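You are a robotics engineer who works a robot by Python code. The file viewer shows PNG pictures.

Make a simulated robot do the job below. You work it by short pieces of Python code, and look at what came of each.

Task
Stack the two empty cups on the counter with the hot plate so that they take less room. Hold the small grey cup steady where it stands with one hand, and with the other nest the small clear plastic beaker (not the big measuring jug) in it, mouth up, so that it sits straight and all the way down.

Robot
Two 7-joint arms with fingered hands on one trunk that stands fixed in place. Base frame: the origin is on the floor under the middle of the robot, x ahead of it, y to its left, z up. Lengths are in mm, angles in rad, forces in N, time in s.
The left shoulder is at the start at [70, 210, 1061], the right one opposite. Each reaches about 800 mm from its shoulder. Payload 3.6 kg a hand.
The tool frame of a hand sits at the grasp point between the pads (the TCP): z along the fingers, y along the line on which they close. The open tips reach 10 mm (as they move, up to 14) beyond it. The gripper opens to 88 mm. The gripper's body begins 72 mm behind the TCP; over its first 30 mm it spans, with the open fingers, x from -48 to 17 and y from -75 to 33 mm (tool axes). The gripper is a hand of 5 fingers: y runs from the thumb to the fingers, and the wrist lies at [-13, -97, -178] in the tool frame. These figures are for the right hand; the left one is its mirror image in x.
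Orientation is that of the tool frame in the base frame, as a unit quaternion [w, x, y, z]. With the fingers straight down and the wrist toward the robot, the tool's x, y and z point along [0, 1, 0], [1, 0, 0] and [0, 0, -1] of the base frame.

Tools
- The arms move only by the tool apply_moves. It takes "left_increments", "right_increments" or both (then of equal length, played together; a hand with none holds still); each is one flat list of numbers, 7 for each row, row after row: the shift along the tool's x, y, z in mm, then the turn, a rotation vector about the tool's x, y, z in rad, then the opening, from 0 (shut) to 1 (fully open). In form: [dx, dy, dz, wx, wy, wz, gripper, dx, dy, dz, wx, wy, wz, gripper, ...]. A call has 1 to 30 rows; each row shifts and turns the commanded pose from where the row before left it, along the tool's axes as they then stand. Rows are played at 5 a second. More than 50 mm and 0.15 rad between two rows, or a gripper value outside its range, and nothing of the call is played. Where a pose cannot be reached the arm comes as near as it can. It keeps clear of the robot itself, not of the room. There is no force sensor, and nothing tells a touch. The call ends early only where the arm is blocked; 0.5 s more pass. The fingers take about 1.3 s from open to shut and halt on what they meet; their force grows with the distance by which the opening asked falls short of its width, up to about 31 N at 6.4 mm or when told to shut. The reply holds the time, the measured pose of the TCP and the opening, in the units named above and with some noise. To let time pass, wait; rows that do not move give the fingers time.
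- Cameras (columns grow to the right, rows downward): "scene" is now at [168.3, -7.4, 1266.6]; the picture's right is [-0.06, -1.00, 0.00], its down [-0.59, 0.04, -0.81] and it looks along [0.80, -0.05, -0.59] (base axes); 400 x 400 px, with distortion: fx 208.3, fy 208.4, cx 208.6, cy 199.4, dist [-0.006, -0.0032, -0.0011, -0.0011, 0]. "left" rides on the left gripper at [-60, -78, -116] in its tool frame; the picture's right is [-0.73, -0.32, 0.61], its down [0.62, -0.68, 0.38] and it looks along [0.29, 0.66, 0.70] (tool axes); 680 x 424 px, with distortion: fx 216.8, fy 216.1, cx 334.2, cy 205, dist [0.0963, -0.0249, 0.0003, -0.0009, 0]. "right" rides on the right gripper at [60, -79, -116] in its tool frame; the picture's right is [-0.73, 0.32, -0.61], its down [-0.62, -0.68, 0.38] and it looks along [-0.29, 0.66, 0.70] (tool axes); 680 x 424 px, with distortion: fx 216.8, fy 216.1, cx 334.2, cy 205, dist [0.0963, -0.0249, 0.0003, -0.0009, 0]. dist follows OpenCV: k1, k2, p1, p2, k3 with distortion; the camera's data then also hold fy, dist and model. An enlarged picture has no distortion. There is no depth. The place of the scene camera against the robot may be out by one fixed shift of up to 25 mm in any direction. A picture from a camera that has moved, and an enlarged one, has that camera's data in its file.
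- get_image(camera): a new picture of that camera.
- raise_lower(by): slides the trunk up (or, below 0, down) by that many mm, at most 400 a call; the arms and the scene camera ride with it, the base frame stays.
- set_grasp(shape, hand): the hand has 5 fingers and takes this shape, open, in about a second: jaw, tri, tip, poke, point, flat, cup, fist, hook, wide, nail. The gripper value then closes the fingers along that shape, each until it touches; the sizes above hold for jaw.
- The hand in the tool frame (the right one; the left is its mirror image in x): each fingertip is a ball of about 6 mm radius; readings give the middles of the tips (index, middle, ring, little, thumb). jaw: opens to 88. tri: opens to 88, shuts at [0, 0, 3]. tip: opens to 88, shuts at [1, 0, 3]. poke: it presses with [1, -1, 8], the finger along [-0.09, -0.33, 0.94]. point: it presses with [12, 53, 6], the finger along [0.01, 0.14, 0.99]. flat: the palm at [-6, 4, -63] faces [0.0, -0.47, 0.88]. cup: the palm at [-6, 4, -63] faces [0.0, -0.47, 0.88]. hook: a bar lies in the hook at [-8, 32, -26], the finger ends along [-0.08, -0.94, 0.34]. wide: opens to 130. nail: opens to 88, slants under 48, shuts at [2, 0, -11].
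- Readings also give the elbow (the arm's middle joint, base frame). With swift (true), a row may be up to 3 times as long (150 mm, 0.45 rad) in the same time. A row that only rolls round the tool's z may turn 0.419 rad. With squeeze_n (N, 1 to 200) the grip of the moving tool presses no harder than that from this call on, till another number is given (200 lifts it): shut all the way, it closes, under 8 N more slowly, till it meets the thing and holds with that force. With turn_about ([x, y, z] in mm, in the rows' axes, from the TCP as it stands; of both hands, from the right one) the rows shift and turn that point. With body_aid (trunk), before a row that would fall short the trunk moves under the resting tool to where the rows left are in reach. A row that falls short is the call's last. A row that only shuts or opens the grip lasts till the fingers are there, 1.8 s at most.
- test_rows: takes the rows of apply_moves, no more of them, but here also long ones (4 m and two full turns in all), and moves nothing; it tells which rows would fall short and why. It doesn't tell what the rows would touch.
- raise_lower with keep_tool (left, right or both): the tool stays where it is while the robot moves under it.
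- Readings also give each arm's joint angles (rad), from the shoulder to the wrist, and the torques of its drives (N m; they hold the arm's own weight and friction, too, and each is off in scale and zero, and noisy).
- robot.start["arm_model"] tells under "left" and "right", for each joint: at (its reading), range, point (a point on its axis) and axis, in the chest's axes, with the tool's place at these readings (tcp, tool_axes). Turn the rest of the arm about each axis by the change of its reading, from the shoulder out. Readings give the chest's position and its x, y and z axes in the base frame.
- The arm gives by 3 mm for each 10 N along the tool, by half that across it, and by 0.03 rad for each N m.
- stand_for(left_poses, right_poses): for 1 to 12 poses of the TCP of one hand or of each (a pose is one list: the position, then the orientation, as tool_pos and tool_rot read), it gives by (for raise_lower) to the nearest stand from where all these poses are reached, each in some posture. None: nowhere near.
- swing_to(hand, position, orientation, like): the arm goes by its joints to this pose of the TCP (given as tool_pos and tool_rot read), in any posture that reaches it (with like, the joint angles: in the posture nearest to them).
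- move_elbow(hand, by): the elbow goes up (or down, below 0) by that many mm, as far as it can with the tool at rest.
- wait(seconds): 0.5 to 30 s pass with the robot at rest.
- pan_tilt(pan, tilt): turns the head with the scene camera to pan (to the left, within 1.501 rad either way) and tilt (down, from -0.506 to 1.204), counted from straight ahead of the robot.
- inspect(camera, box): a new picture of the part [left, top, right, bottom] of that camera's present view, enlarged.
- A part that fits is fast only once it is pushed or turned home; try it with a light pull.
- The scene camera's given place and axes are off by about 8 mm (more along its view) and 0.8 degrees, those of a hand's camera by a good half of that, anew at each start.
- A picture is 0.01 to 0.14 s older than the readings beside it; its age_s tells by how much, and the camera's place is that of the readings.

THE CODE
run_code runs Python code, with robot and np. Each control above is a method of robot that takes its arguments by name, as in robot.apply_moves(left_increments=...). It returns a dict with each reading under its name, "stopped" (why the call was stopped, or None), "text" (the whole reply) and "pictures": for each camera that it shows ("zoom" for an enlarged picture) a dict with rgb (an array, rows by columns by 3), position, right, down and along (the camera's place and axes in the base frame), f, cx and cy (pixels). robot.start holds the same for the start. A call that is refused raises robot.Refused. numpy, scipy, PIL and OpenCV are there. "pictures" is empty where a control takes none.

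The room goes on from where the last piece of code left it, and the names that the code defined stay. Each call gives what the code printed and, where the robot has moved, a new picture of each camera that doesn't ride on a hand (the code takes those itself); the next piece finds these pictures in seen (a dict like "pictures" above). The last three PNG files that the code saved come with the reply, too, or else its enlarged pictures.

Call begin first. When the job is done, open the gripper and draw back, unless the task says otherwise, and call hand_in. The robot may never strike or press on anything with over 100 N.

Request:
begin()

```text
The code runs in /workdir/runs/start0.
clock: 0.0
left_tool_pos: [474.9, 201.2, 1197.2]
left_tool_rot: [0.0, 0.707, 0.707, 0.0]
left_gripper_width: 87.6
left_shape: jaw
left_fingertips: [[-5.4, 48.6, 2.0], [8.7, 49.6, 3.4], [23.4, 50.0, 0.2], [35.9, 48.9, -16.1], [-0.1, -49.5, 0.9]]
left_joint angles: [-0.218, 2.484, 0.771, 1.702, 2.096, -1.23, 0.728]
left_joint torques: [6.43, 4.12, 5.66, -5.25, -0.41, 0.44, 0.06]
left_elbow: [145.2, 380.4, 1305.0]
right_tool_pos: [492.5, -236.7, 1264.3]
right_tool_rot: [-0.001, 0.708, 0.706, 0.0]
right_gripper_width: 87.6
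right_shape: jaw
right_fingertips: [[4.7, 48.8, 2.4], [-9.2, 49.4, 3.0], [-22.7, 49.7, -0.4], [-36.0, 47.7, -15.4], [0.5, -49.5, 1.6]]
right_joint angles: [-0.257, 2.548, 0.798, 1.36, 2.182, -1.382, 0.492]
right_joint torques: [5.74, 4.14, 2.3, -3.45, -0.06, 0.28, 0.01]
right_elbow: [157.8, -363.3, 1312.7]
trunk travel left (down, up): [-597.0, 343.0]
chest position: [1.0, -0.2, 1059.9]
chest axes: [[1.0, 0.0, -0.002], [0.0, 1.0, 0.0], [0.002, 0.0, 1.0]]
head pan, tilt: [-0.065, 0.632]
at 0 s; pictures: scene
```

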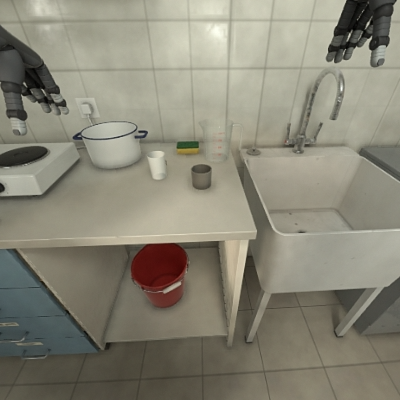

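```python
import numpy as np, cv2
from PIL import Image
print(robot.start.keys())
for k,v in robot.start.items():
    if k not in ('pictures','text'): print(k,v)
p=robot.start['pictures']['scene']
print({k:v for k,v in p.items() if k!='rgb'})
r=robot.inspect(camera='scene',box=[130,105,250,225])
print(r['text'])
Image.fromarray(r['pictures']['zoom']['rgb']).save('z1.png')
r=robot.get_image(camera='left');Image.fromarray(r['pictures']['left']['rgb']).save('l.png')
r=robot.get_image(camera='right');Image.fromarray(r['pictures']['right']['rgb']).save('r.png')
```

```text
dict_keys(['stopped', 'text', 'clock', 'left_tool_pos', 'left_tool_rot', 'left_gripper_width', 'left_shape', 'left_fingertips', 'left_joint angles', 'left_joint torques', 'left_elbow', 'right_tool_pos', 'right_tool_rot', 'right_gripper_width', 'right_shape', 'right_fingertips', 'right_joint angles', 'right_joint torques', 'right_elbow', 'trunk travel left (down, up)', 'chest position', 'chest axes', 'head pan, tilt', 'pictures', 'arm_model'])
stopped None
clock 0.0
left_tool_pos [474.9, 201.2, 1197.2]
left_tool_rot [0.0, 0.707, 0.707, 0.0]
left_gripper_width 87.6
left_shape jaw
left_fingertips [[-5.4, 48.6, 2.0], [8.7, 49.6, 3.4], [23.4, 50.0, 0.2], [35.9, 48.9, -16.1], [-0.1, -49.5, 0.9]]
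left_joint angles [-0.218, 2.484, 0.771, 1.702, 2.096, -1.23, 0.728]
left_joint torques [6.43, 4.12, 5.66, -5.25, -0.41, 0.44, 0.06]
left_elbow [145.2, 380.4, 1305.0]
right_tool_pos [492.5, -236.7, 1264.3]
right_tool_rot [-0.001, 0.708, 0.706, 0.0]
right_gripper_width 87.6
right_shape jaw
right_fingertips [[4.7, 48.8, 2.4], [-9.2, 49.4, 3.0], [-22.7, 49.7, -0.4], [-36.0, 47.7, -15.4], [0.5, -49.5, 1.6]]
right_joint angles [-0.257, 2.548, 0.798, 1.36, 2.182, -1.382, 0.492]
right_joint torques [5.74, 4.14, 2.3, -3.45, -0.06, 0.28, 0.01]
right_elbow [157.8, -363.3, 1312.7]
trunk travel left (down, up) [-597.0, 343.0]
chest position [1.0, -0.2, 1059.9]
chest axes [[1.0, 0.0, -0.002], [0.0, 1.0, 0.0], [0.002, 0.0, 1.0]]
head pan, tilt [-0.065, 0.632]
arm_model {'left': {'at': [-0.21852, 2.48378, 0.77178, 1.70187, 2.09666, -1.23063, 0.7285], 'range': [[-1.15192, 2.96706], [-0.40143, 2.56563], [-2.56563, 2.56563], [0.03491, 2.51327], [-2.86234, 2.86234], [-1.41372, 1.41372], [-3.00197, 3.00197]], 'point': [[67.9, 142.4, 0.3], [67.9, 210.3, 0.3], [83.5, 266.6, 71.4], [143.0, 381.8, 245.0], [222.0, 338.9, 283.2], [373.0, 214.7, 314.7], [406.3, 214.8, 270.9]], 'axis': [[0.0, -1.0, 0.0], [0.9767, 0.0, -0.2148], [-0.17, -0.6114, -0.7729], [0.5871, 0.5671, -0.5777], [-0.7625, 0.6271, -0.1593], [-0.5299, -0.7465, -0.4024], [-0.6044, -0.0005, 0.7967]], 'slides': [False, False, False, False, False, False, False], 'tcp': [470.5, 202.2, 137.2], 'tool_axes': [[-0.0007, 1.0, 0.0], [1.0, 0.0007, 0.0032], [0.0032, 0.0, -1.0]]}, 'right': {'at': [-0.25726, 2.54801, 0.79814, 1.36031, 2.18184, -1.38213, 0.49253], 'range': [[-1.15192, 2.96706], [-0.40143, 2.56563], [-2.56563, 2.56563], [0.03491, 2.51327], [-2.86234, 2.86234], [-1.41372, 1.41372], [-3.00197, 3.00197]], 'point': [[67.9, -142.3, 0.3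], [67.9, -210.3, 0.3], [87.1, -261.7, 74.1], [154.7, -364.6, 252.5], [230.8, -340.9, 308.9], [389.8, -249.1, 383.0], [423.1, -249.1, 339.2]], 'axis': [[0.0, -1.0, 0.0], [-0.9676, 0.0, 0.2525], [0.2093, -0.5593, 0.8021], [-0.5942, 0.5787, 0.5586], [0.8032, 0.4636, 0.3742], [0.3757, -0.8816, 0.2859], [0.6048, -0.0006, -0.7964]], 'slides': [False, False, False, False, False, False, False], 'tcp': [487.4, -236.6, 205.6], 'tool_axes': [[0.0011, 1.0, 0.0001], [1.0, -0.0011, 0.0037], [0.0037, 0.0001, -1.0]]}}
{'position': array([ 168.3,   -7.4, 1266.6]), 'right': array([-6.39e-02, -9.98e-01,  1.00e-04]), 'down': array([-0.5917,  0.0378, -0.8053]), 'along': array([ 0.8036, -0.0515, -0.5929]), 'f': 208.3, 'cx': 208.6, 'cy': 199.4, 'fy': 208.4, 'dist': array([-0.006 , -0.0032, -0.0011, -0.0011,  0.    ]), 'model': 'radial', 'age_s': 0.028}
3.33 times; it has an f, cx and cy of its own
at 0 s; pictures: z1.png, l.png, r.png
```

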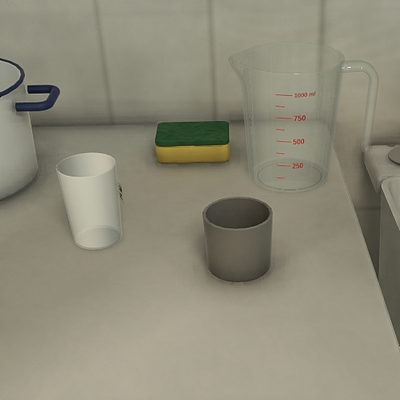

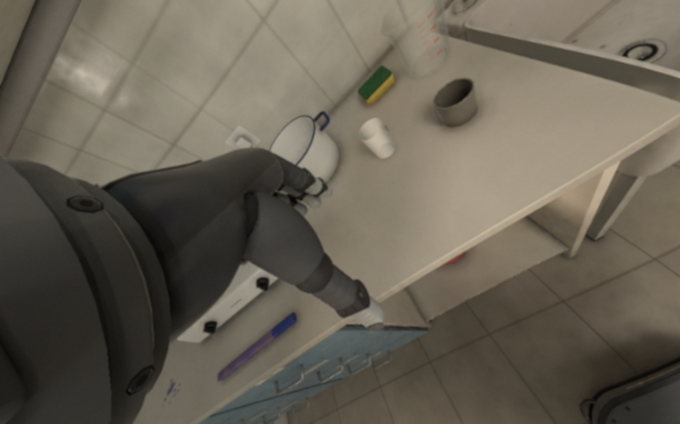

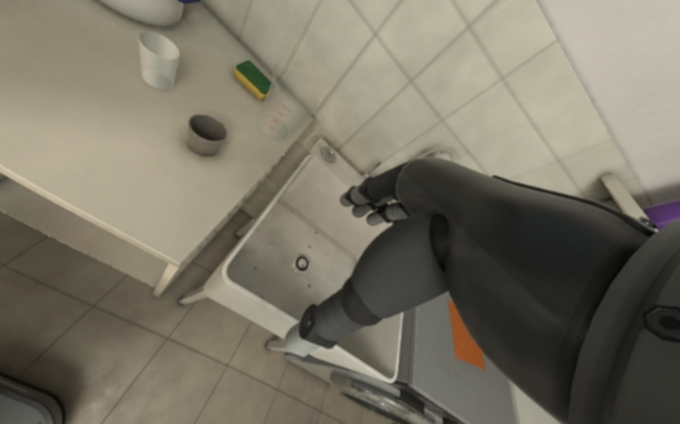

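```python
def save(r,name,key=None):
    p=r['pictures'][key or list(r['pictures'])[0]]
    Image.fromarray(p['rgb']).save(name); return p
z1=save(robot.inspect(camera='scene',box=[140,135,220,205]),'z1.png')
print({k:v for k,v in z1.items() if k!='rgb'})
zl=save(robot.inspect(camera='left',box=[345,60,495,175]),'z2.png')
zr=save(robot.inspect(camera='right',box=[115,20,255,170]),'z3.png')
for z in (zl,zr): print({k:v for k,v in z.items() if k!='rgb'},z['rgb'].shape)
```

```text
{'position': array([ 168.3,   -7.4, 1266.6]), 'right': array([-6.39e-02, -9.98e-01,  1.00e-04]), 'down': array([-0.5917,  0.0378, -0.8053]), 'along': array([ 0.8036, -0.0515, -0.5929]), 'f': 1041.0, 'cx': 342.7, 'cy': 346.7, 'age_s': 0.028}
{'position': array([ 395.9,  142. , 1313.6]), 'right': array([-0.3225, -0.7263, -0.6071]), 'down': array([-0.6833,  0.6225, -0.3817]), 'along': array([ 0.6551,  0.2916, -0.697 ]), 'f': 822.6, 'cx': 27.0, 'cy': 533.0, 'age_s': 0.045} (423, 680, 3)
{'position': array([ 412.7, -177.7, 1382.2]), 'right': array([ 0.322 , -0.7262,  0.6074]), 'down': array([-0.6817, -0.6231, -0.3836]), 'along': array([ 0.657 , -0.2905, -0.6957]), 'f': 645.2, 'cx': 755.9, 'cy': 521.3, 'age_s': 0.034} (423, 680, 3)
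at 0 s; pictures: z1.png, z2.png, z3.png
```

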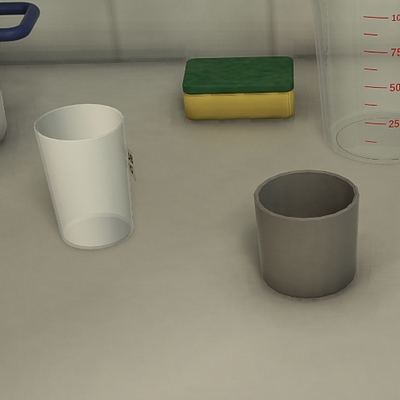

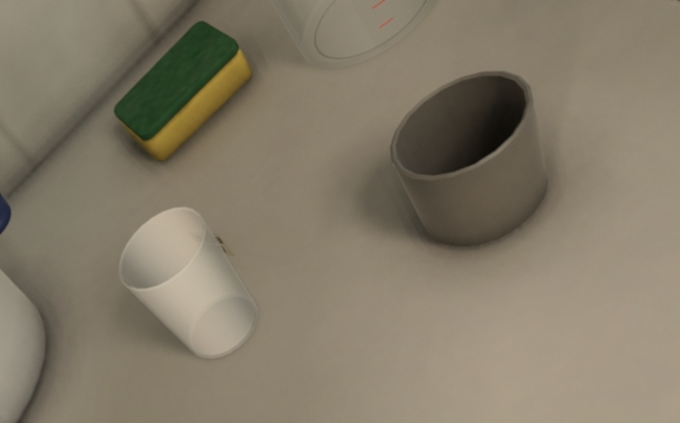

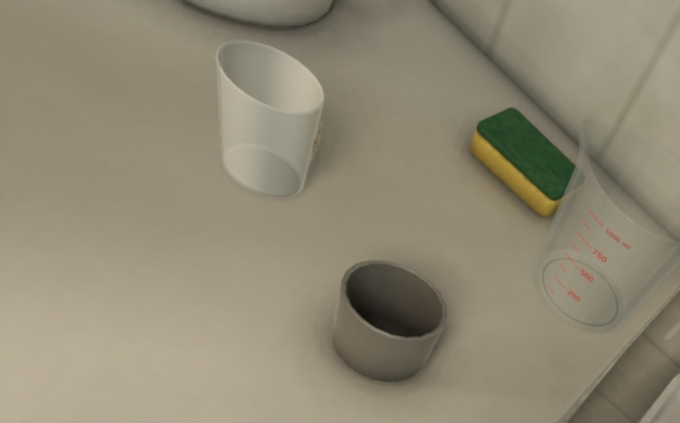

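```python
za=save(robot.inspect(camera='scene',box=[140,148,176,184]),'z1.png')
zb=save(robot.inspect(camera='right',box=[130,25,190,95]),'z2.png')
r=robot.pan_tilt(pan=0.6,tilt=0.65)
print(r['text'])
```

```text
clock: 1.4
left_tool_pos: [475.2, 201.3, 1197.6]
left_tool_rot: [-0.001, 0.707, 0.707, 0.0]
left_gripper_width: 87.6
left_shape: jaw
left_fingertips: [[-5.4, 48.6, 2.0], [8.7, 49.6, 3.4], [23.4, 50.0, 0.2], [35.9, 48.9, -16.1], [-0.1, -49.5, 0.9]]
left_joint angles: [-0.22, 2.485, 0.773, 1.698, 2.098, -1.232, 0.726]
left_joint torques: [6.52, 4.2, 5.63, -4.95, -0.36, 0.45, 0.05]
left_elbow: [146.1, 381.4, 1307.4]
right_tool_pos: [492.8, -236.7, 1264.7]
right_tool_rot: [-0.001, 0.708, 0.706, -0.001]
right_gripper_width: 87.6
right_shape: jaw
right_fingertips: [[4.7, 48.8, 2.4], [-9.2, 49.4, 3.0], [-22.7, 49.7, -0.4], [-36.0, 47.7, -15.4], [0.5, -49.5, 1.6]]
right_joint angles: [-0.258, 2.55, 0.799, 1.356, 2.183, -1.384, 0.49]
right_joint torques: [5.59, 4.13, 2.72, -3.13, -0.1, 0.25, 0.02]
right_elbow: [159.8, -365.5, 1312.0]
trunk travel left (down, up): [-597.0, 343.0]
chest position: [1.0, -0.2, 1059.9]
chest axes: [[1.0, 0.0, -0.002], [0.0, 1.0, 0.0], [0.002, 0.0, 1.0]]
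head pan, tilt: [0.6, 0.649]
at 1 s; pictures: scene, z1.png, z2.png
```

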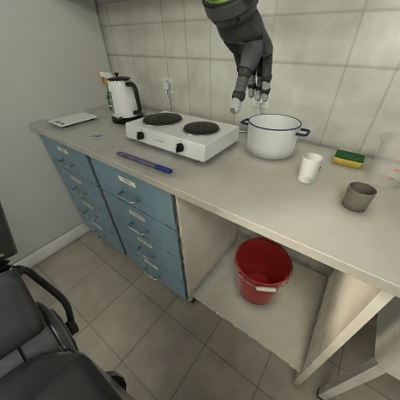

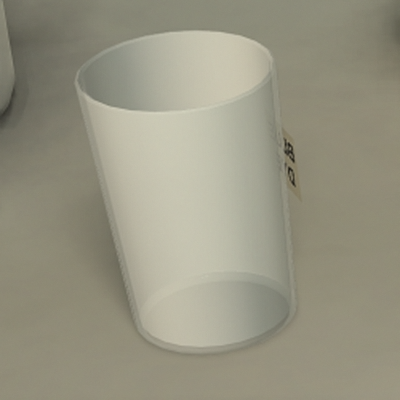

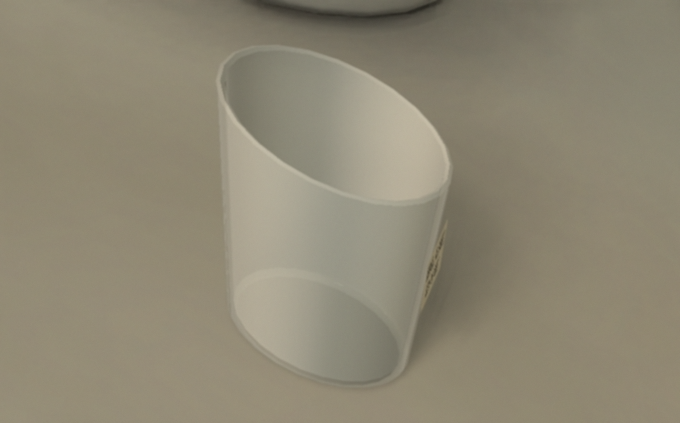

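```python
from scipy.optimize import least_squares
from scipy.spatial.transform import Rotation as Ro
def ray(p,u,v):
    if 'dist' in p and p.get('dist') is not None:
        K=np.array([[p['f'],0,p['cx']],[0,p.get('fy',p['f']),p['cy']],[0,0,1]])
        x,y=cv2.undistortPointsIter(np.array([[[u,v]]],float),K,np.array(p['dist'],float),None,None,(3,100,1e-9))[0,0]
    else: x,y=(u-p['cx'])/p['f'],(v-p['cy'])/p['f']
    d=np.array(p['along'])+x*np.array(p['right'])+y*np.array(p['down'])
    return np.array(p['position'],float),d/np.linalg.norm(d)
def proj(p,P):
    P=np.atleast_2d(P)-np.array(p['position'])
    C=np.stack([P@p['right'],P@p['down'],P@p['along']],1)
    if 'dist' in p and p.get('dist') is not None:
        K=np.array([[p['f'],0,p['cx']],[0,p.get('fy',p['f']),p['cy']],[0,0,1]])
        return cv2.projectPoints(C,np.zeros(3),np.zeros(3),K,np.array(p['dist'],float))[0][:,0]
    return np.stack([p['cx']+p['f']*C[:,0]/C[:,2],p['cy']+p['f']*C[:,1]/C[:,2]],1)
def tri(obs):
    A=np.zeros((3,3));b=np.zeros(3);rs=[ray(*o) for o in obs]
    for o,d in rs:
        M=np.eye(3)-np.outer(d,d);A+=M;b+=M@o
    X=np.linalg.solve(A,b)
    return X,[round(float(np.linalg.norm(np.cross(X-o,d))),1) for o,d in rs]
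def onz(p,u,v,z):
    o,d=ray(p,u,v);return o+d*(z-o[2])/d[2]
for n,o in dict(brim=[(z1,79.5,123),(zl,163.5,248),(zr,270,77)],bbase=[(z1,97,230),(zl,223,327),(zr,263,170)],grim=[(z1,307,195),(zl,462,125),(zr,394,299)]).items():
    print(n,tri(o),tri(o[1:]))
```

```text
brim (array([801.10650819, 121.72657187, 989.67564485]), [3.4, 2.2, 2.6]) (array([797.4042939 , 120.68013658, 995.07491045]), [0.2, 0.2])
bbase (array([802.35725698, 122.00230029, 907.90654752]), [1.4, 0.8, 1.1]) (array([800.87426144, 121.81103414, 910.36741048]), [0.0, 0.0])
grim (array([741.28806715, -24.32002645, 963.67335089]), [3.2, 2.9, 0.5]) (array([739.32492048, -25.51666875, 967.50563512]), [0.3, 0.3])
at 1 s; pictures: none, as the robot has not moved
```

```python
def circ(c,r,n=180):
    a=np.linspace(0,2*np.pi,n,endpoint=False)
    return np.stack([c[0]+r*np.cos(a),c[1]+r*np.sin(a),np.full(n,c[2])],1)
def fitc(p,pts,z):
    P=np.array([onz(p,u,v,z) for u,v in pts])
    s=least_squares(lambda x:np.hypot(P[:,0]-x[0],P[:,1]-x[1])-x[2],[*P[:,:2].mean(0),30])
    return s.x.round(1),np.abs(s.fun).max().round(1)
print('brim',fitc(zb,[(218,80),(265,46),(330,58),(400,95),(451,170),(400,204),(330,188),(260,150)],995))
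print('bbase',fitc(zb,[(231,315),(280,269),(345,288),(405,360),(350,387),(280,365)],908))
print('brim L',fitc(zl,[(119,272),(140,227),(183,207),(207,228),(190,264),(143,290)],995))
print('grim L',fitc(zl,[(391,152),(425,99),(497,71),(532,97),(505,146),(430,179)],967.5))
print('grim R',fitc(zr,[(341,288),(375,261),(425,278),(447,313),(410,339),(362,321)],967.5))
print('gbase L',fitc(zl,[(430,238),(468,246),(520,225),(547,188)],906))
print('gbase R',fitc(zr,[(334,342),(355,371),(390,381),(420,368)],906))
s0=robot.start['pictures']['scene']
r=robot.pan_tilt(pan=0.05,tilt=0.6)
zj=save(robot.inspect(camera='scene',box=[80,100,300,230]),'z1.png')
print(zj['rgb'].shape)
```

```text
brim (array([798.9, 120.2,  29. ]), np.float64(0.7))
bbase (array([802.2, 122.5,  24.8]), np.float64(0.5))
brim L (array([798.7, 121.6,  28.7]), np.float64(0.5))
grim L (array([741.4, -24.7,  32.2]), np.float64(0.7))
grim R (array([739.8, -26.9,  33. ]), np.float64(0.6))
gbase L (array([746.8, -26.8,  32.1]), np.float64(0.2))
gbase R (array([741.4, -26.3,  30.5]), np.float64(0.4))
(400, 400, 3)
at 3 s; pictures: scene, z1.png
```

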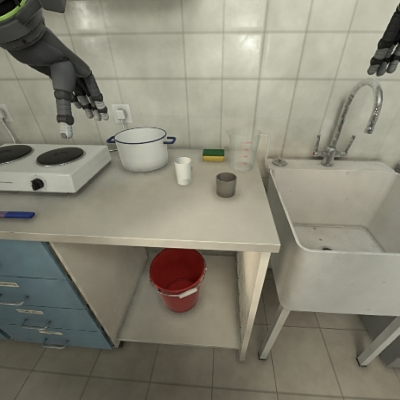

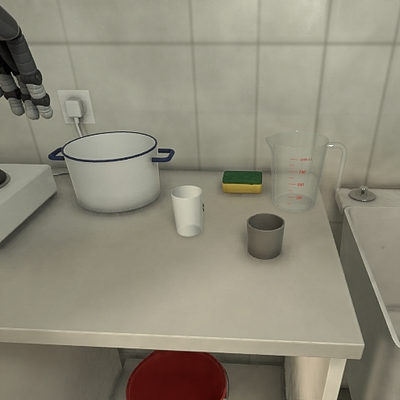

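```python
Z0=906
for n,(u,v) in dict(beak=(189,231),grey=(265,250),jug=(294,203),jugfront=(294,212),potfront=(118,213),potright=(160,197),sponge=(242,193),cornerR=(363,346),edgeL=(0,330),hot=(0,243),hot2=(55,195),wall=(190,171)).items(): print(n,onz(zj,u,v,Z0-3).round())
print('jug base',fitc(zr,[(540,275),(556,313),(598,328),(621,305)],908))
l0=save(robot.get_image(camera='left'),'l.png'); r0=robot.get_image(camera='right')['pictures']['right']
print('pot handle',tri([(zj,171,155),(l0,326,118)]))
print('pot rim',tri([(zj,110,146),(l0,293,142)]))
print('jug rim', onz(zj,297,139,1060),onz(zj,297,139,1040))
def Rtool(psi,th,hand):
    psi,th=np.radians([psi,th])
    z=np.array([np.cos(psi)*np.cos(th),np.sin(psi)*np.cos(th),-np.sin(th)])
    y=np.array([np.sin(psi),-np.cos(psi),0])*(1 if hand=='right' else -1)
    return np.stack([np.cross(y,z),y,z],1)
def quat(R):
    q=Ro.from_matrix(R).as_quat();return [float(x) for x in (q[3],q[0],q[1],q[2])]
def mat(q): return Ro.from_quat([q[1],q[2],q[3],q[0]]).as_matrix()
def pose(p,R): return [float(x) for x in p]+quat(R)
for th in (30,40,50,60):
  for psi in (-30,-45,-60,-75):
    r=robot.stand_for(left_poses=[pose([800,121,985],Rtool(psi,th,'left')),pose([800,121,1080],Rtool(psi,th,'left')),pose([741,-26,985],Rtool(psi,th,'left'))])
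    print(th,psi,r['text'][:150])
```

```text
beak [806. 125. 903.]
grey [745. -21. 903.]
jug [942. -89. 903.]
jugfront [898. -86. 903.]
potfront [875. 287. 903.]
potright [958. 215. 903.]
sponge [990.  28. 903.]
cornerR [ 520. -144.  903.]
edgeL [525. 342. 903.]
hot [744. 469. 903.]
hot2 [957. 460. 903.]
wall [1123.  170.  903.]
jug base (array([943.9, -94.6,  43.8]), np.float64(2.4))
pot handle (array([966.39394299, 183.76267303, 997.13695372]), [2.1, 2.1])
pot rim (array([ 936.61318222,  294.99621656, 1029.16477336]), [6.4, 6.4])
jug rim [ 887.26839498  -76.24068093 1060.        ] [ 955.44029564  -84.05823615 1040.        ]
30 -30 by: 0.0
30 -45 by: 0.0
30 -60 by: None
30 -75 by: None
40 -30 by: 100.0
40 -45 by: 100.0
40 -60 by: None
40 -75 by: None
50 -30 by: None
50 -45 by: None
50 -60 by: None
50 -75 by: None
60 -30 by: None
60 -45 by: None
60 -60 by: None
60 -75 by: None
at 3 s; pictures: scene, l.png
```

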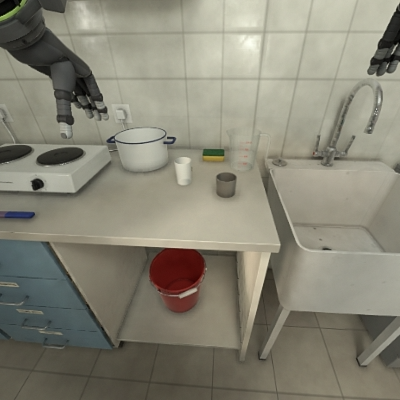

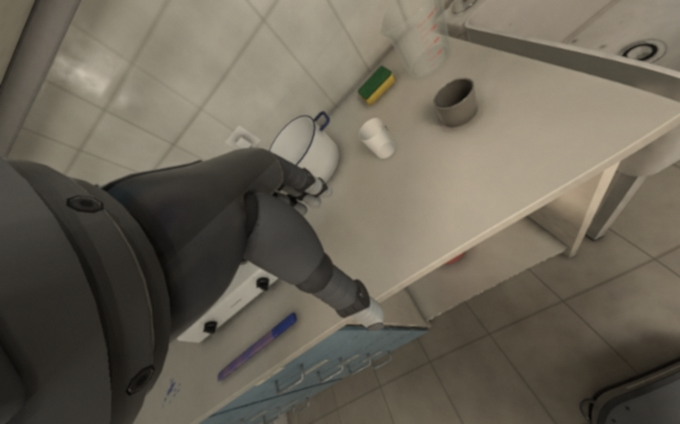

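```python
AM=robot.start['arm_model']
def fk(hand,q,chest=np.array([1.0,-0.2,1059.9])):
    m=AM[hand];R=np.eye(3);t=np.zeros(3);pts=[]
    for i in range(7):
        p=np.array(m['point'][i]);a=np.array(m['axis'][i])
        pts.append(R@p+t+chest)
        Ri=Ro.from_rotvec(a*(q[i]-m['at'][i])).as_matrix()
        t=t+R@(p-Ri@p);R=R@Ri
    return R@np.array(m['tcp'])+t+chest,R@np.array(m['tool_axes']).T,np.array(pts)
def ik(hand,p,R,q0,chest=np.array([1.0,-0.2,1059.9]),w=0.5):
    rg=np.array(AM[hand]['range'])
    def f(q):
        a,b,_=fk(hand,q,chest)
        return np.r_[a-p,200*Ro.from_matrix(R.T@b).as_rotvec(),w*(q-q0)]
    s=least_squares(f,np.clip(q0,rg[:,0]+.03,rg[:,1]-.03),bounds=(rg[:,0]+.02,rg[:,1]-.02))
    return s.x,np.linalg.norm(s.fun[:6])
def wrist(p,R,hand): return np.array(p)+R@np.array([13 if hand=='left' else -13,-97,-178])
for th in (20,30,40,45):
  for psi in (-15,-30,-45,-60,-75):
    R=Rtool(psi,th,'left')
    w1=wrist([800,121,985],R,'left');w2=wrist([741,-26,988],R,'left')
    print(th,psi,w1.round(),np.linalg.norm(w1-[69,210,1060]).round(),w2.round(),np.linalg.norm(w2-[69,210,1060]).round())
for sh in ('tri',):
    r=robot.set_grasp(shape=sh,hand='left');print(sh,r['left_fingertips'],r['left_gripper_width'])
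    r=robot.apply_moves(left_increments=[0,0,0,0,0,0,0.65]);print(sh,r['left_fingertips'],r['left_gripper_width'])
    save(robot.get_image(camera='left'),'l.png')
    save(robot.inspect(camera='scene',box=[0,0,150,150]),'z1.png')
    r=robot.apply_moves(left_increments=[0,0,0,0,0,0,1]);print(sh,r['left_fingertips'],r['left_gripper_width'])
```

```text
20 -15 [ 609.   72. 1034.] 558.0 [ 550.  -75. 1037.] 560.0
20 -30 [ 603.  123. 1034.] 542.0 [ 544.  -24. 1037.] 530.0
20 -45 [ 610.  174. 1034.] 543.0 [ 551.   27. 1037.] 516.0
20 -60 [ 630.  221. 1034.] 562.0 [ 571.   74. 1037.] 521.0
20 -75 [ 662.  262. 1034.] 596.0 [ 603.  115. 1037.] 543.0
30 -15 [ 620.   69. 1063.] 569.0 [ 561.  -78. 1066.] 570.0
30 -30 [ 612.  117. 1063.] 551.0 [ 553.  -30. 1066.] 540.0
30 -45 [ 618.  166. 1063.] 551.0 [ 559.   19. 1066.] 526.0
30 -60 [ 636.  212. 1063.] 567.0 [ 577.   65. 1066.] 528.0
30 -75 [ 665.  251. 1063.] 597.0 [ 606.  104. 1066.] 547.0
40 -15 [ 635.   65. 1089.] 585.0 [ 576.  -82. 1092.] 586.0
40 -30 [ 626.  109. 1089.] 567.0 [ 567.  -38. 1092.] 557.0
40 -45 [ 629.  155. 1089.] 564.0 [ 570.    8. 1092.] 541.0
40 -60 [ 644.  198. 1089.] 576.0 [ 585.   51. 1092.] 541.0
40 -75 [ 669.  236. 1089.] 601.0 [ 610.   89. 1092.] 555.0
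45 -15 [ 644.   62. 1102.] 596.0 [ 585.  -85. 1105.] 596.0
45 -30 [ 635.  105. 1102.] 577.0 [ 576.  -42. 1105.] 568.0
45 -45 [ 636.  148. 1102.] 572.0 [5.770e+02 1.000e+00 1.105e+03] 551.0
45 -60 [ 648.  189. 1102.] 581.0 [ 589.   42. 1105.] 549.0
45 -75 [ 671.  226. 1102.] 604.0 [ 612.   79. 1105.] 561.0
tri [[-7.0, 48.9, 1.7], [7.6, 49.9, 2.9], [21.2, -5.4, -43.8], [30.7, -6.5, -46.7], [-0.1, -49.5, 0.9]] 86.5
tri [[-7.2, 34.2, 3.8], [7.0, 33.9, 3.0], [20.8, -6.0, -47.0], [31.0, -6.7, -52.5], [-0.4, -34.9, 2.3]] 56.7
tri [[-6.9, 48.8, 2.0], [7.1, 49.9, 4.6], [20.8, -6.0, -47.0], [31.0, -6.7, -52.5], [0.8, -49.0, 0.6]] 87.9
at 7 s; pictures: scene, l.png, z1.png
```

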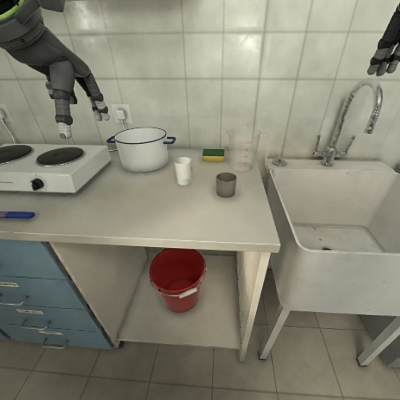

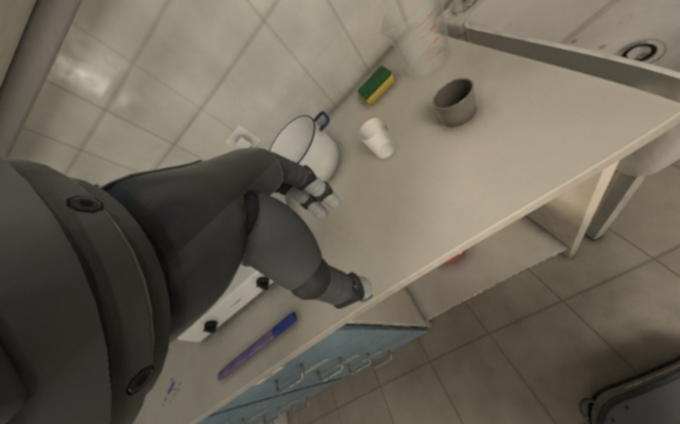

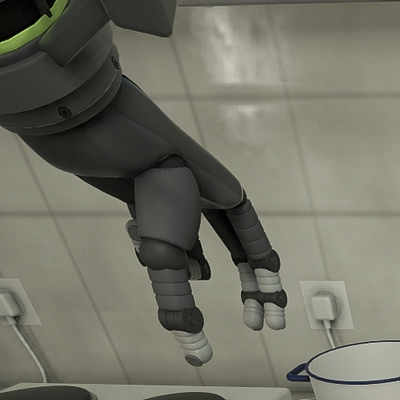

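```python
ST={}
def upd(r):
    for k,v in r.items():
        if k not in('pictures','text'): ST[k]=v
    return r
upd(r)
def cur(h): return np.array(ST[h+'_tool_pos'],float),mat(ST[h+'_tool_rot'])
G={'left':1.0,'right':1.0}
def rows(p0,R0,p1,R1,g,step=30,astep=0.1,n=None):
    p1=np.array(p1,float);rv=Ro.from_matrix(R0.T@R1).as_rotvec()
    n=n or max(1,int(np.ceil(max(np.linalg.norm(p1-p0)/step,np.linalg.norm(rv)/astep))))
    out=[];R=R0.copy();dR=Ro.from_rotvec(rv/n).as_matrix()
    for i in range(n):
        out.append([*(R.T@(p1-p0)/n),*(rv/n),g]);R=R@dR
    return out
def flat(a): return [float(x) for r in a for x in r]
def path(h,wps,step=30,astep=0.1):
    p,R=cur(h);out=[]
    for p1,R1 in wps:
        out+=rows(p,R,p1,R1,G[h],step,astep);p,R=np.array(p1,float),R1
    return out
def show(h):
    p,R=cur(h);z=R[:,2]
    print(h,p.round(1),'psi',np.degrees(np.arctan2(z[1],z[0])).round(1),'th',np.degrees(-np.arcsin(z[2])).round(1),'ytilt',np.degrees(np.arcsin(R[2,1])).round(2),'w',ST[h+'_gripper_width'],'q',ST[h+'_joint angles'],'elb',ST[h+'_elbow'],'chest',ST['chest position'][2],'stop',ST['stopped'])
def go(h,p,R=None,step=30,astep=0.1,**kw):
    R=cur(h)[1] if R is None else R
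    a=path(h,[(p,R)],step,astep)
    for i in range(0,len(a),30):
        r=upd(robot.apply_moves(**{h+'_increments':flat(a[i:i+30])},**kw))
        if r['stopped']: print(r['text']);break
    show(h);return r
def test(h,wps):
    p,R=cur(h);out=[]
    for p1,R1 in wps:
        out+=rows(p,R,p1,R1,G[h],n=1);p,R=np.array(p1,float),R1
    print(robot.test_rows(**{h+'_increments':flat(out)})['text'])
RL=Rtool(-45,40,'left');RL2=Rtool(-80,40,'left');RR=Rtool(85,28,'right')
test('left',[([650,200,1120],RL),([770,150,1040],RL),([800,121,982],RL),([800,121,1065],RL),([741,-26,1065],RL2),([741,-26,985],RL2)])
test('right',[([650,-200,1100],RR),([733,-120,1000],RR),([741,-26,944],RR)])
for h,p,R in (('left',[800,121,982],RL),('left',[800,121,1065],RL),('left',[741,-26,1065],RL2),('left',[741,-26,985],RL2),('right',[741,-26,944],RR)):
    q,e=ik(h,np.array(p),R,np.array([0.8,1.0,0.3,0.8,0,0,0]),w=0.3);print(h,p,q.round(2),round(e,1),fk(h,q)[2][3].round(),np.linalg.norm(wrist(p,R,h)-[69,210*(1 if h=='left' else -1),1060]).round())
```

```text
left hand would fall short: row 2, 3, 4, 5, 6 (row 2: joint 1, 2 at its end (1 is at the shoulder); short by 36.0 mm and 0.0 rad; another posture of the arm reaches the last pose; with body_aid the robot looks for a place from which the rows are in reach)
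left fingertips at the last pose, as now bent (base frame): [[790.0, -23.0, 990.0], [790.0, -15.0, 978.0], [726.0, 22.0, 1000.0], [724.0, 32.0, 996.0], [692.0, -35.0, 985.0]]
right hand would fall short: row 2, 3 (row 2: joint 1, 5 at its end (1 is at the shoulder); short by 73.0 mm and 0.0 rad; another posture of the arm reaches the last pose; with body_aid the robot looks for a place from which the rows are in reach)
right fingertips at the last pose, as now bent (base frame): [[789.0, -26.0, 949.0], [790.0, -31.0, 936.0], [789.0, -41.0, 925.0], [785.0, -60.0, 921.0], [690.0, -20.0, 945.0]]
left [800, 121, 982] [ 1.19 -0.21  0.23  0.9  -0.28 -1.03  1.05] 0.0 [359. 151. 975.] 563.0
left [800, 121, 1065] [ 1.38 -0.18  0.2   0.8  -0.26 -1.13  1.08] 0.0 [ 371.  159. 1031.] 573.0
left [741, -26, 1065] [ 1.37 -0.26  0.13  0.8   0.24 -1.23  0.66] 0.0 [ 366.  134. 1029.] 573.0
left [741, -26, 985] [ 1.17 -0.26  0.08  0.9   0.28 -1.15  0.62] 0.0 [354. 135. 973.] 563.0
right [741, -26, 944] [ 1.06 -0.12  0.13  0.9   0.66 -1.09  0.4 ] 0.0 [ 349. -177.  936.] 564.0
at 7 s; pictures: scene
```

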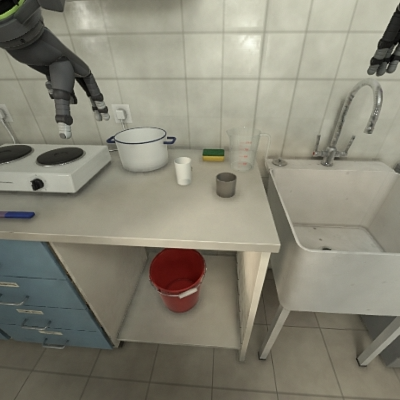

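```python
rng=np.random.default_rng(0)
def postures(h,p,R,dz=0,N=40):
    rg=np.array(AM[h]['range']);out=[];ch=np.array([1.0,-0.2,1059.9+dz])
    for i in range(N):
        q,e=ik(h,np.array(p,float),R,rng.uniform(rg[:,0],rg[:,1]),chest=ch,w=0.02)
        if e<0.5: out.append((min((q-rg[:,0]).min(),(rg[:,1]-q).min()),q,fk(h,q,ch)[2][3]))
    out.sort(key=lambda a:-a[0]);return out
for h,p,R in (('left',[800,121,982],RL),('left',[741,-26,985],RL2),('right',[741,-26,944],RR)):
    print(h,p)
    for m,q,e in postures(h,p,R,dz=40)[:9]: print('  ',round(m,2),q.round(2),e.round())
```

```text
left [800, 121, 982]
   0.73 [ 1.61  0.34 -1.73  0.9   0.91 -0.69  2.07] [ 368.  284. 1109.]
   0.68 [ 1.66  0.33 -1.83  0.9  -2.18  0.65 -1.03] [ 368.  282. 1119.]
   0.63 [ 1.61  0.34 -1.73  0.9  -2.24  0.69 -1.07] [ 368.  284. 1109.]
   0.6 [ 1.43  0.33 -1.3   0.9   0.68 -0.82  1.88] [ 367.  282. 1066.]
   0.52 [ 1.53  0.34 -1.54  0.9  -2.34  0.75 -1.15] [ 368.  285. 1090.]
   0.51 [ 1.74  0.29 -2.05  0.9   1.08 -0.57  2.2 ] [ 368.  274. 1139.]
   0.51 [ 1.28  0.25 -0.91  0.9   0.46 -0.91  1.69] [ 364.  265. 1031.]
   0.47 [ 1.22  0.2  -0.73  0.9   0.35 -0.94  1.6 ] [ 362.  252. 1016.]
   0.46 [ 1.19  0.17 -0.63  0.9   0.29 -0.96  1.54] [ 361.  244. 1010.]
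left [741, -26, 985]
   0.65 [ 1.55  0.25 -1.57  0.91  1.48 -0.53  1.2 ] [ 373.  256. 1094.]
   0.65 [ 1.53  0.24 -1.52  0.91 -1.7   0.55 -1.95] [ 373.  256. 1090.]
   0.64 [ 1.59  0.24 -1.66  0.91  1.56 -0.48  1.2 ] [ 374.  256. 1104.]
   0.64 [ 1.51  0.24 -1.47  0.91  1.4  -0.57  1.19] [ 373.  256. 1084.]
   0.64 [ 1.6   0.24 -1.68  0.91 -1.57  0.48 -1.94] [ 374.  256. 1106.]
   0.64 [ 1.5   0.24 -1.45  0.91 -1.76  0.58 -1.96] [ 373.  255. 1081.]
   0.64 [ 1.64  0.24 -1.79  0.91 -1.47  0.43 -1.95] [ 373.  254. 1117.]
   0.64 [ 1.65  0.23 -1.79  0.91  1.68 -0.43  1.2 ] [ 373.  254. 1117.]
   0.63 [ 1.43  0.23 -1.3   0.91  1.27 -0.64  1.15] [ 372.  253. 1066.]
right [741, -26, 944]
   0.75 [ 1.34  0.35 -1.36  0.85  2.01 -0.44  0.52] [ 360. -290. 1038.]
   0.74 [ 1.27  0.33 -1.19  0.85  1.81 -0.51  0.57] [ 357. -286. 1023.]
   0.63 [ 1.11  0.23 -0.73  0.85  1.39 -0.7   0.58] [ 351. -261.  987.]
   0.55 [ 1.06  0.15 -0.49  0.85  1.19 -0.8   0.53] [ 348. -242.  972.]
   0.51 [ 1.04  0.11 -0.4   0.85  1.13 -0.84  0.51] [ 347. -234.  969.]
   0.48 [ 1.45  0.36 -1.63  0.85  2.38 -0.35  0.36] [ 364. -292. 1062.]
   0.48 [ 1.03  0.08 -0.31  0.85  1.06 -0.87  0.49] [ 346. -225.  965.]
   0.47 [ 1.02  0.07 -0.3   0.85  1.05 -0.88  0.48] [ 346. -224.  965.]
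   0.42 [ 1.29  0.34 -1.24  0.85 -1.28  0.49 -2.59] [ 358. -287. 1027.]
at 7 s; pictures: none, as the robot has not moved
```

```python
HL=np.array([600,200,1150.]);HR=np.array([600,-180,1130.])
qL,e=ik('left',HL,RL,np.array([1.2,0.7,-1.0,1.5,0.7,-0.8,1.7]),w=0.3);print(qL.round(2),e)
qR,e=ik('right',HR,RR,np.array([1.2,0.7,-1.0,1.5,1.5,-0.5,0.5]),w=0.3);print(qR.round(2),e)
for h,q1 in (('left',qL),('right',qR)):
    q0=np.array(ST[h+'_joint angles'])
    for s in np.linspace(0,1,7):
        p,R,pts=fk(h,q0+(q1-q0)*s);print(h,p.round(),pts[3].round(),pts[5].round())
```

```text
[ 1.79  0.91 -1.21  1.83  1.04 -1.39  1.98] 0.0012724651299479172
[ 1.44  0.96 -0.92  1.59  1.72 -0.95  1.06] 0.0005086516647074133
left [ 470.  201. 1198.] [ 143.  382. 1305.] [ 373.  214. 1376.]
left [ 451.  359. 1221.] [  71.  446. 1258.] [ 323.  358. 1379.]
left [ 435.  459. 1182.] [  42.  493. 1180.] [ 294.  460. 1327.]
left [ 461.  479. 1120.] [  66.  515. 1103.] [ 313.  495. 1258.]
left [ 520.  424. 1087.] [ 130.  512. 1058.] [ 369.  457. 1218.]
left [ 576.  319. 1101.] [ 209.  485. 1062.] [ 419.  360. 1224.]
left [ 600.  200. 1150.] [ 271.  436. 1115.] [ 429.  234. 1255.]
right [ 488. -237. 1266.] [ 156. -364. 1313.] [ 391. -249. 1444.]
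right [ 459. -387. 1280.] [  88. -433. 1272.] [ 329. -403. 1436.]
right [ 439. -488. 1234.] [  53. -484. 1201.] [ 291. -518. 1369.]
right [ 461. -514. 1162.] [  63. -512. 1121.] [ 304. -572. 1276.]
right [ 520. -460. 1109.] [ 113. -515. 1059.] [ 365. -554. 1203.]
right [ 579. -339. 1102.] [ 189. -493. 1034.] [ 442. -467. 1179.]
right [ 600. -180. 1130.] [ 265. -448. 1053.] [ 489. -334. 1202.]
at 7 s; pictures: none, as the robot has not moved
```

```python
upd(robot.raise_lower(by=40))
for h,p,R,q in (('left',HL,RL,qL),('right',HR,RR,qR)):
    try:
        r=upd(robot.swing_to(hand=h,position=[float(x) for x in p],orientation=quat(R),like=[float(x) for x in q]));show(h)
    except robot.Refused as e: print(h,e)
l0=save(robot.get_image(camera='left'),'l.png'); r0=save(robot.get_image(camera='right'),'r.png')
```

```text
left [ 600.3  201.2 1148.4] psi -45.5 th 39.9 ytilt -0.25 w 87.0 q [1.868, 0.991, -1.436, 1.93, 1.019, -1.257, 2.096] elb [249.6, 451.7, 1165.1] chest 1102.8 stop None
right [ 601.6 -179.5 1129.7] psi 85.0 th 28.1 ytilt 0.21 w 87.4 q [1.737, 1.084, -1.473, 1.658, 1.963, -0.644, 0.949] elb [237.5, -467.4, 1132.6] chest 1101.1 stop None
at 16 s; pictures: scene, l.png, r.png
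```

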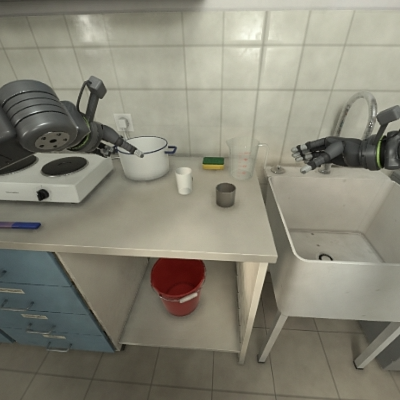

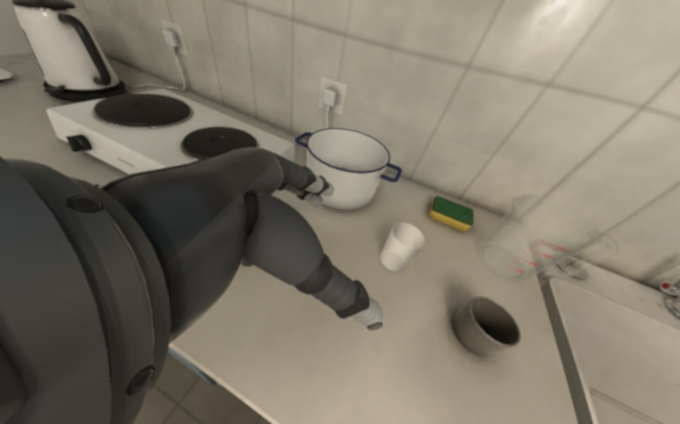

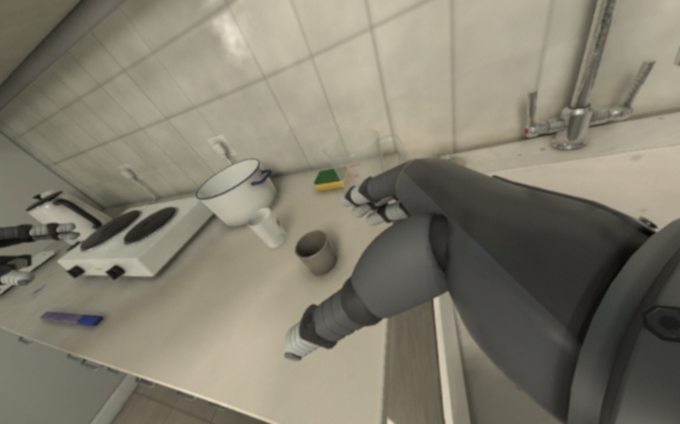

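```python
BK=np.array([800,121,950.]);GC=np.array([741,-26,936.])
VIEWS=[]
def zoom(cam,P,size,name=None,tag=None,minpx=30):
    p=robot.get_image(camera=cam)['pictures'][cam]
    H,W=p['rgb'].shape[:2]
    c=np.array([[a,b,d] for a in(-1,1) for b in(-1,1) for d in(-1,1)])*size/2+P
    uv=proj(p,c);lo=uv.min(0);hi=uv.max(0)
    box=[int(max(0,lo[0])),int(max(0,lo[1])),int(min(W,hi[0])),int(min(H,hi[1]))]
    r=upd(robot.inspect(camera=cam,box=box));z=r['pictures']['zoom']
    z['cam']=cam;z['tag']=tag
    if tag: VIEWS.append(z)
    if name: Image.fromarray(z['rgb']).save(name)
    return z
zoom('right',cur('left')[0]+[-20,20,20],130,'z1.png')
zoom('scene',cur('left')[0]+[-20,20,20],130,'z2.png')
zoom('scene',cur('right')[0]+[-20,-60,30],200,'z3.png')
for cam in('left','right'):
    zoom(cam,BK,90,tag='b');zoom(cam,GC,80,tag='g')
print(ST['left_tool_pos'],ST['right_tool_pos'])
```

```text
[600.8, 200.8, 1148.8] [601.6, -179.5, 1129.7]
at 16 s; pictures: z1.png, z2.png, z3.png
```

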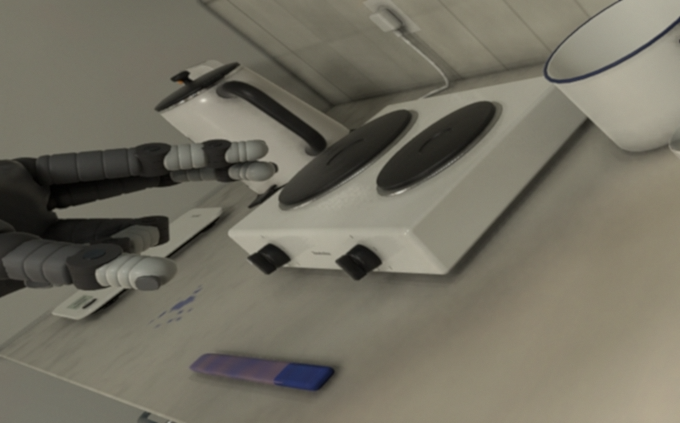

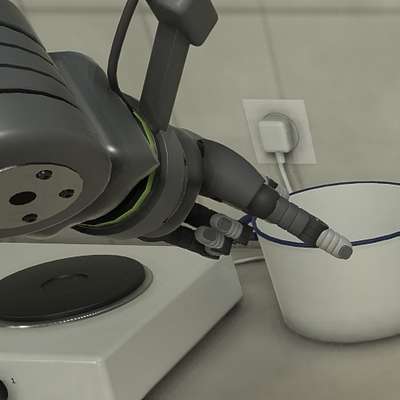

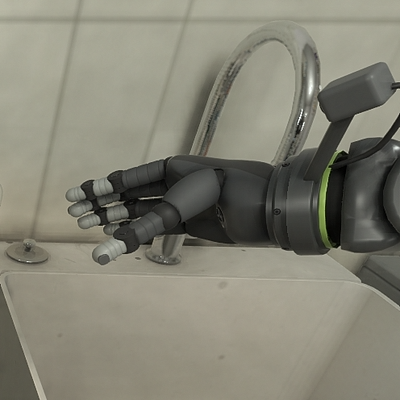

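```python
a=zoom('right',cur('left')[0]+[-20,20,20],130,'z1.png')
b=zoom('scene',cur('left')[0]+[-20,20,20],130,'z2.png')
pL,RLc=cur('left')
def tool2w(h,x): p,R=cur(h);return p+np.array(x,float)@R.T
def mark(z,pts,name,scale=1):
    im=np.ascontiguousarray(z['rgb']).copy()
    im=cv2.resize(im,None,fx=scale,fy=scale,interpolation=cv2.INTER_CUBIC)
    for uv in proj(z,pts): cv2.circle(im,(int(round((uv[0]+.5)*scale-.5)),int(round((uv[1]+.5)*scale-.5))),1,(255,0,0),-1)
    Image.fromarray(im).save(name)
ft=tool2w('left',ST['left_fingertips'])
mark(a,ft,'z1.png',2);mark(b,ft,'z2.png',2)
for n,o in dict(pip=[(a,158,230),(b,243,232)],thumb=[(a,160,270),(b,343,247)]).items():
    X,e=tri(o);print(n,(RLc.T@(X-pL)).round(),e)
print(ST['left_fingertips'])
```

```text
pip [ 21.   3. -25.] [1.8, 1.8]
thumb [  1. -57.  -0.] [1.0, 1.0]
[[-6.9, 48.8, 2.0], [7.1, 49.9, 4.6], [20.8, -6.0, -47.0], [29.5, -7.2, -52.1], [0.8, -49.0, 0.6]]
at 16 s; pictures: z1.png, z2.png
```

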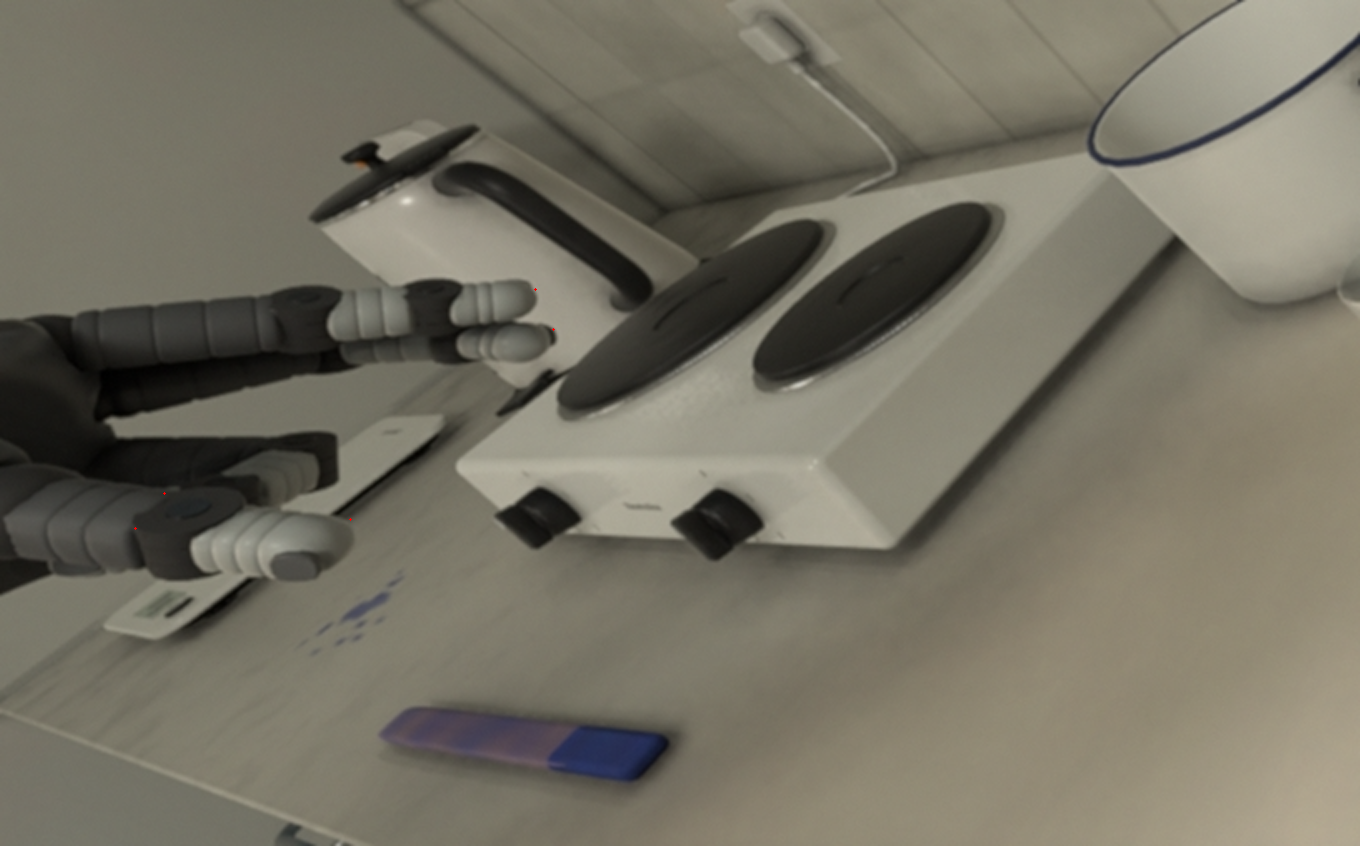

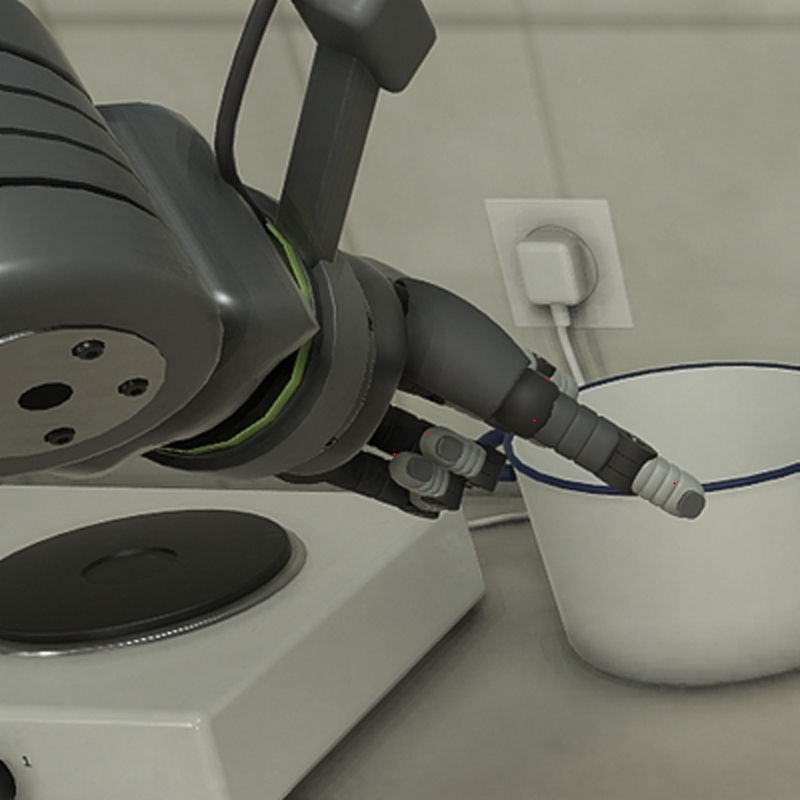

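```python
go('right',[700,-170,1040],RR)
go('left',[700,190,1080],RL)
robot.wait(seconds=0.5)
for cam in('left','right'):
    zoom(cam,BK,90,tag='b');zoom(cam,GC,80,tag='g')
l0=save(robot.get_image(camera='left'),'l.png'); r0=save(robot.get_image(camera='right'),'r.png')
def sheet(vs,name,fn=None,cols=2):
    ims=[]
    for z in vs:
        im=np.ascontiguousarray(z['rgb']).copy()
        if fn: fn(z,im)
        ims.append(im)
    while len(ims)%cols: ims.append(np.zeros_like(ims[0]))
    Image.fromarray(np.vstack([np.hstack(ims[i:i+cols]) for i in range(0,len(ims),cols)])).save(name)
def dots(z,im,P,col=(255,0,0)):
    for u,v in proj(z,P):
        if 0<=u<im.shape[1]-1 and 0<=v<im.shape[0]-1: im[int(round(v)),int(round(u))]=col
def ov(z,im):
    for c,r in (([799,121,994],29),([801,121.5,908],24.5),([741,-26,967],32.5),([741,-26,906],32)): dots(z,im,circ(c,r,90))
sheet(VIEWS,'s.png',ov)
```

```text
right [ 698.  -170.1 1040.4] psi 85.0 th 27.9 ytilt -0.26 w 87.4 q [1.48, 0.792, -1.363, 1.201, 2.093, -0.618, 0.572] elb [307.9, -409.2, 1085.6] chest 1101.1 stop None
left [ 701.3  191.4 1081. ] psi -44.8 th 40.3 ytilt 0.04 w 87.0 q [1.721, 0.789, -1.52, 1.567, 0.887, -1.026, 2.054] elb [301.4, 408.2, 1138.4] chest 1102.2 stop None
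at 20 s; pictures: scene, l.png, r.png, s.png
```

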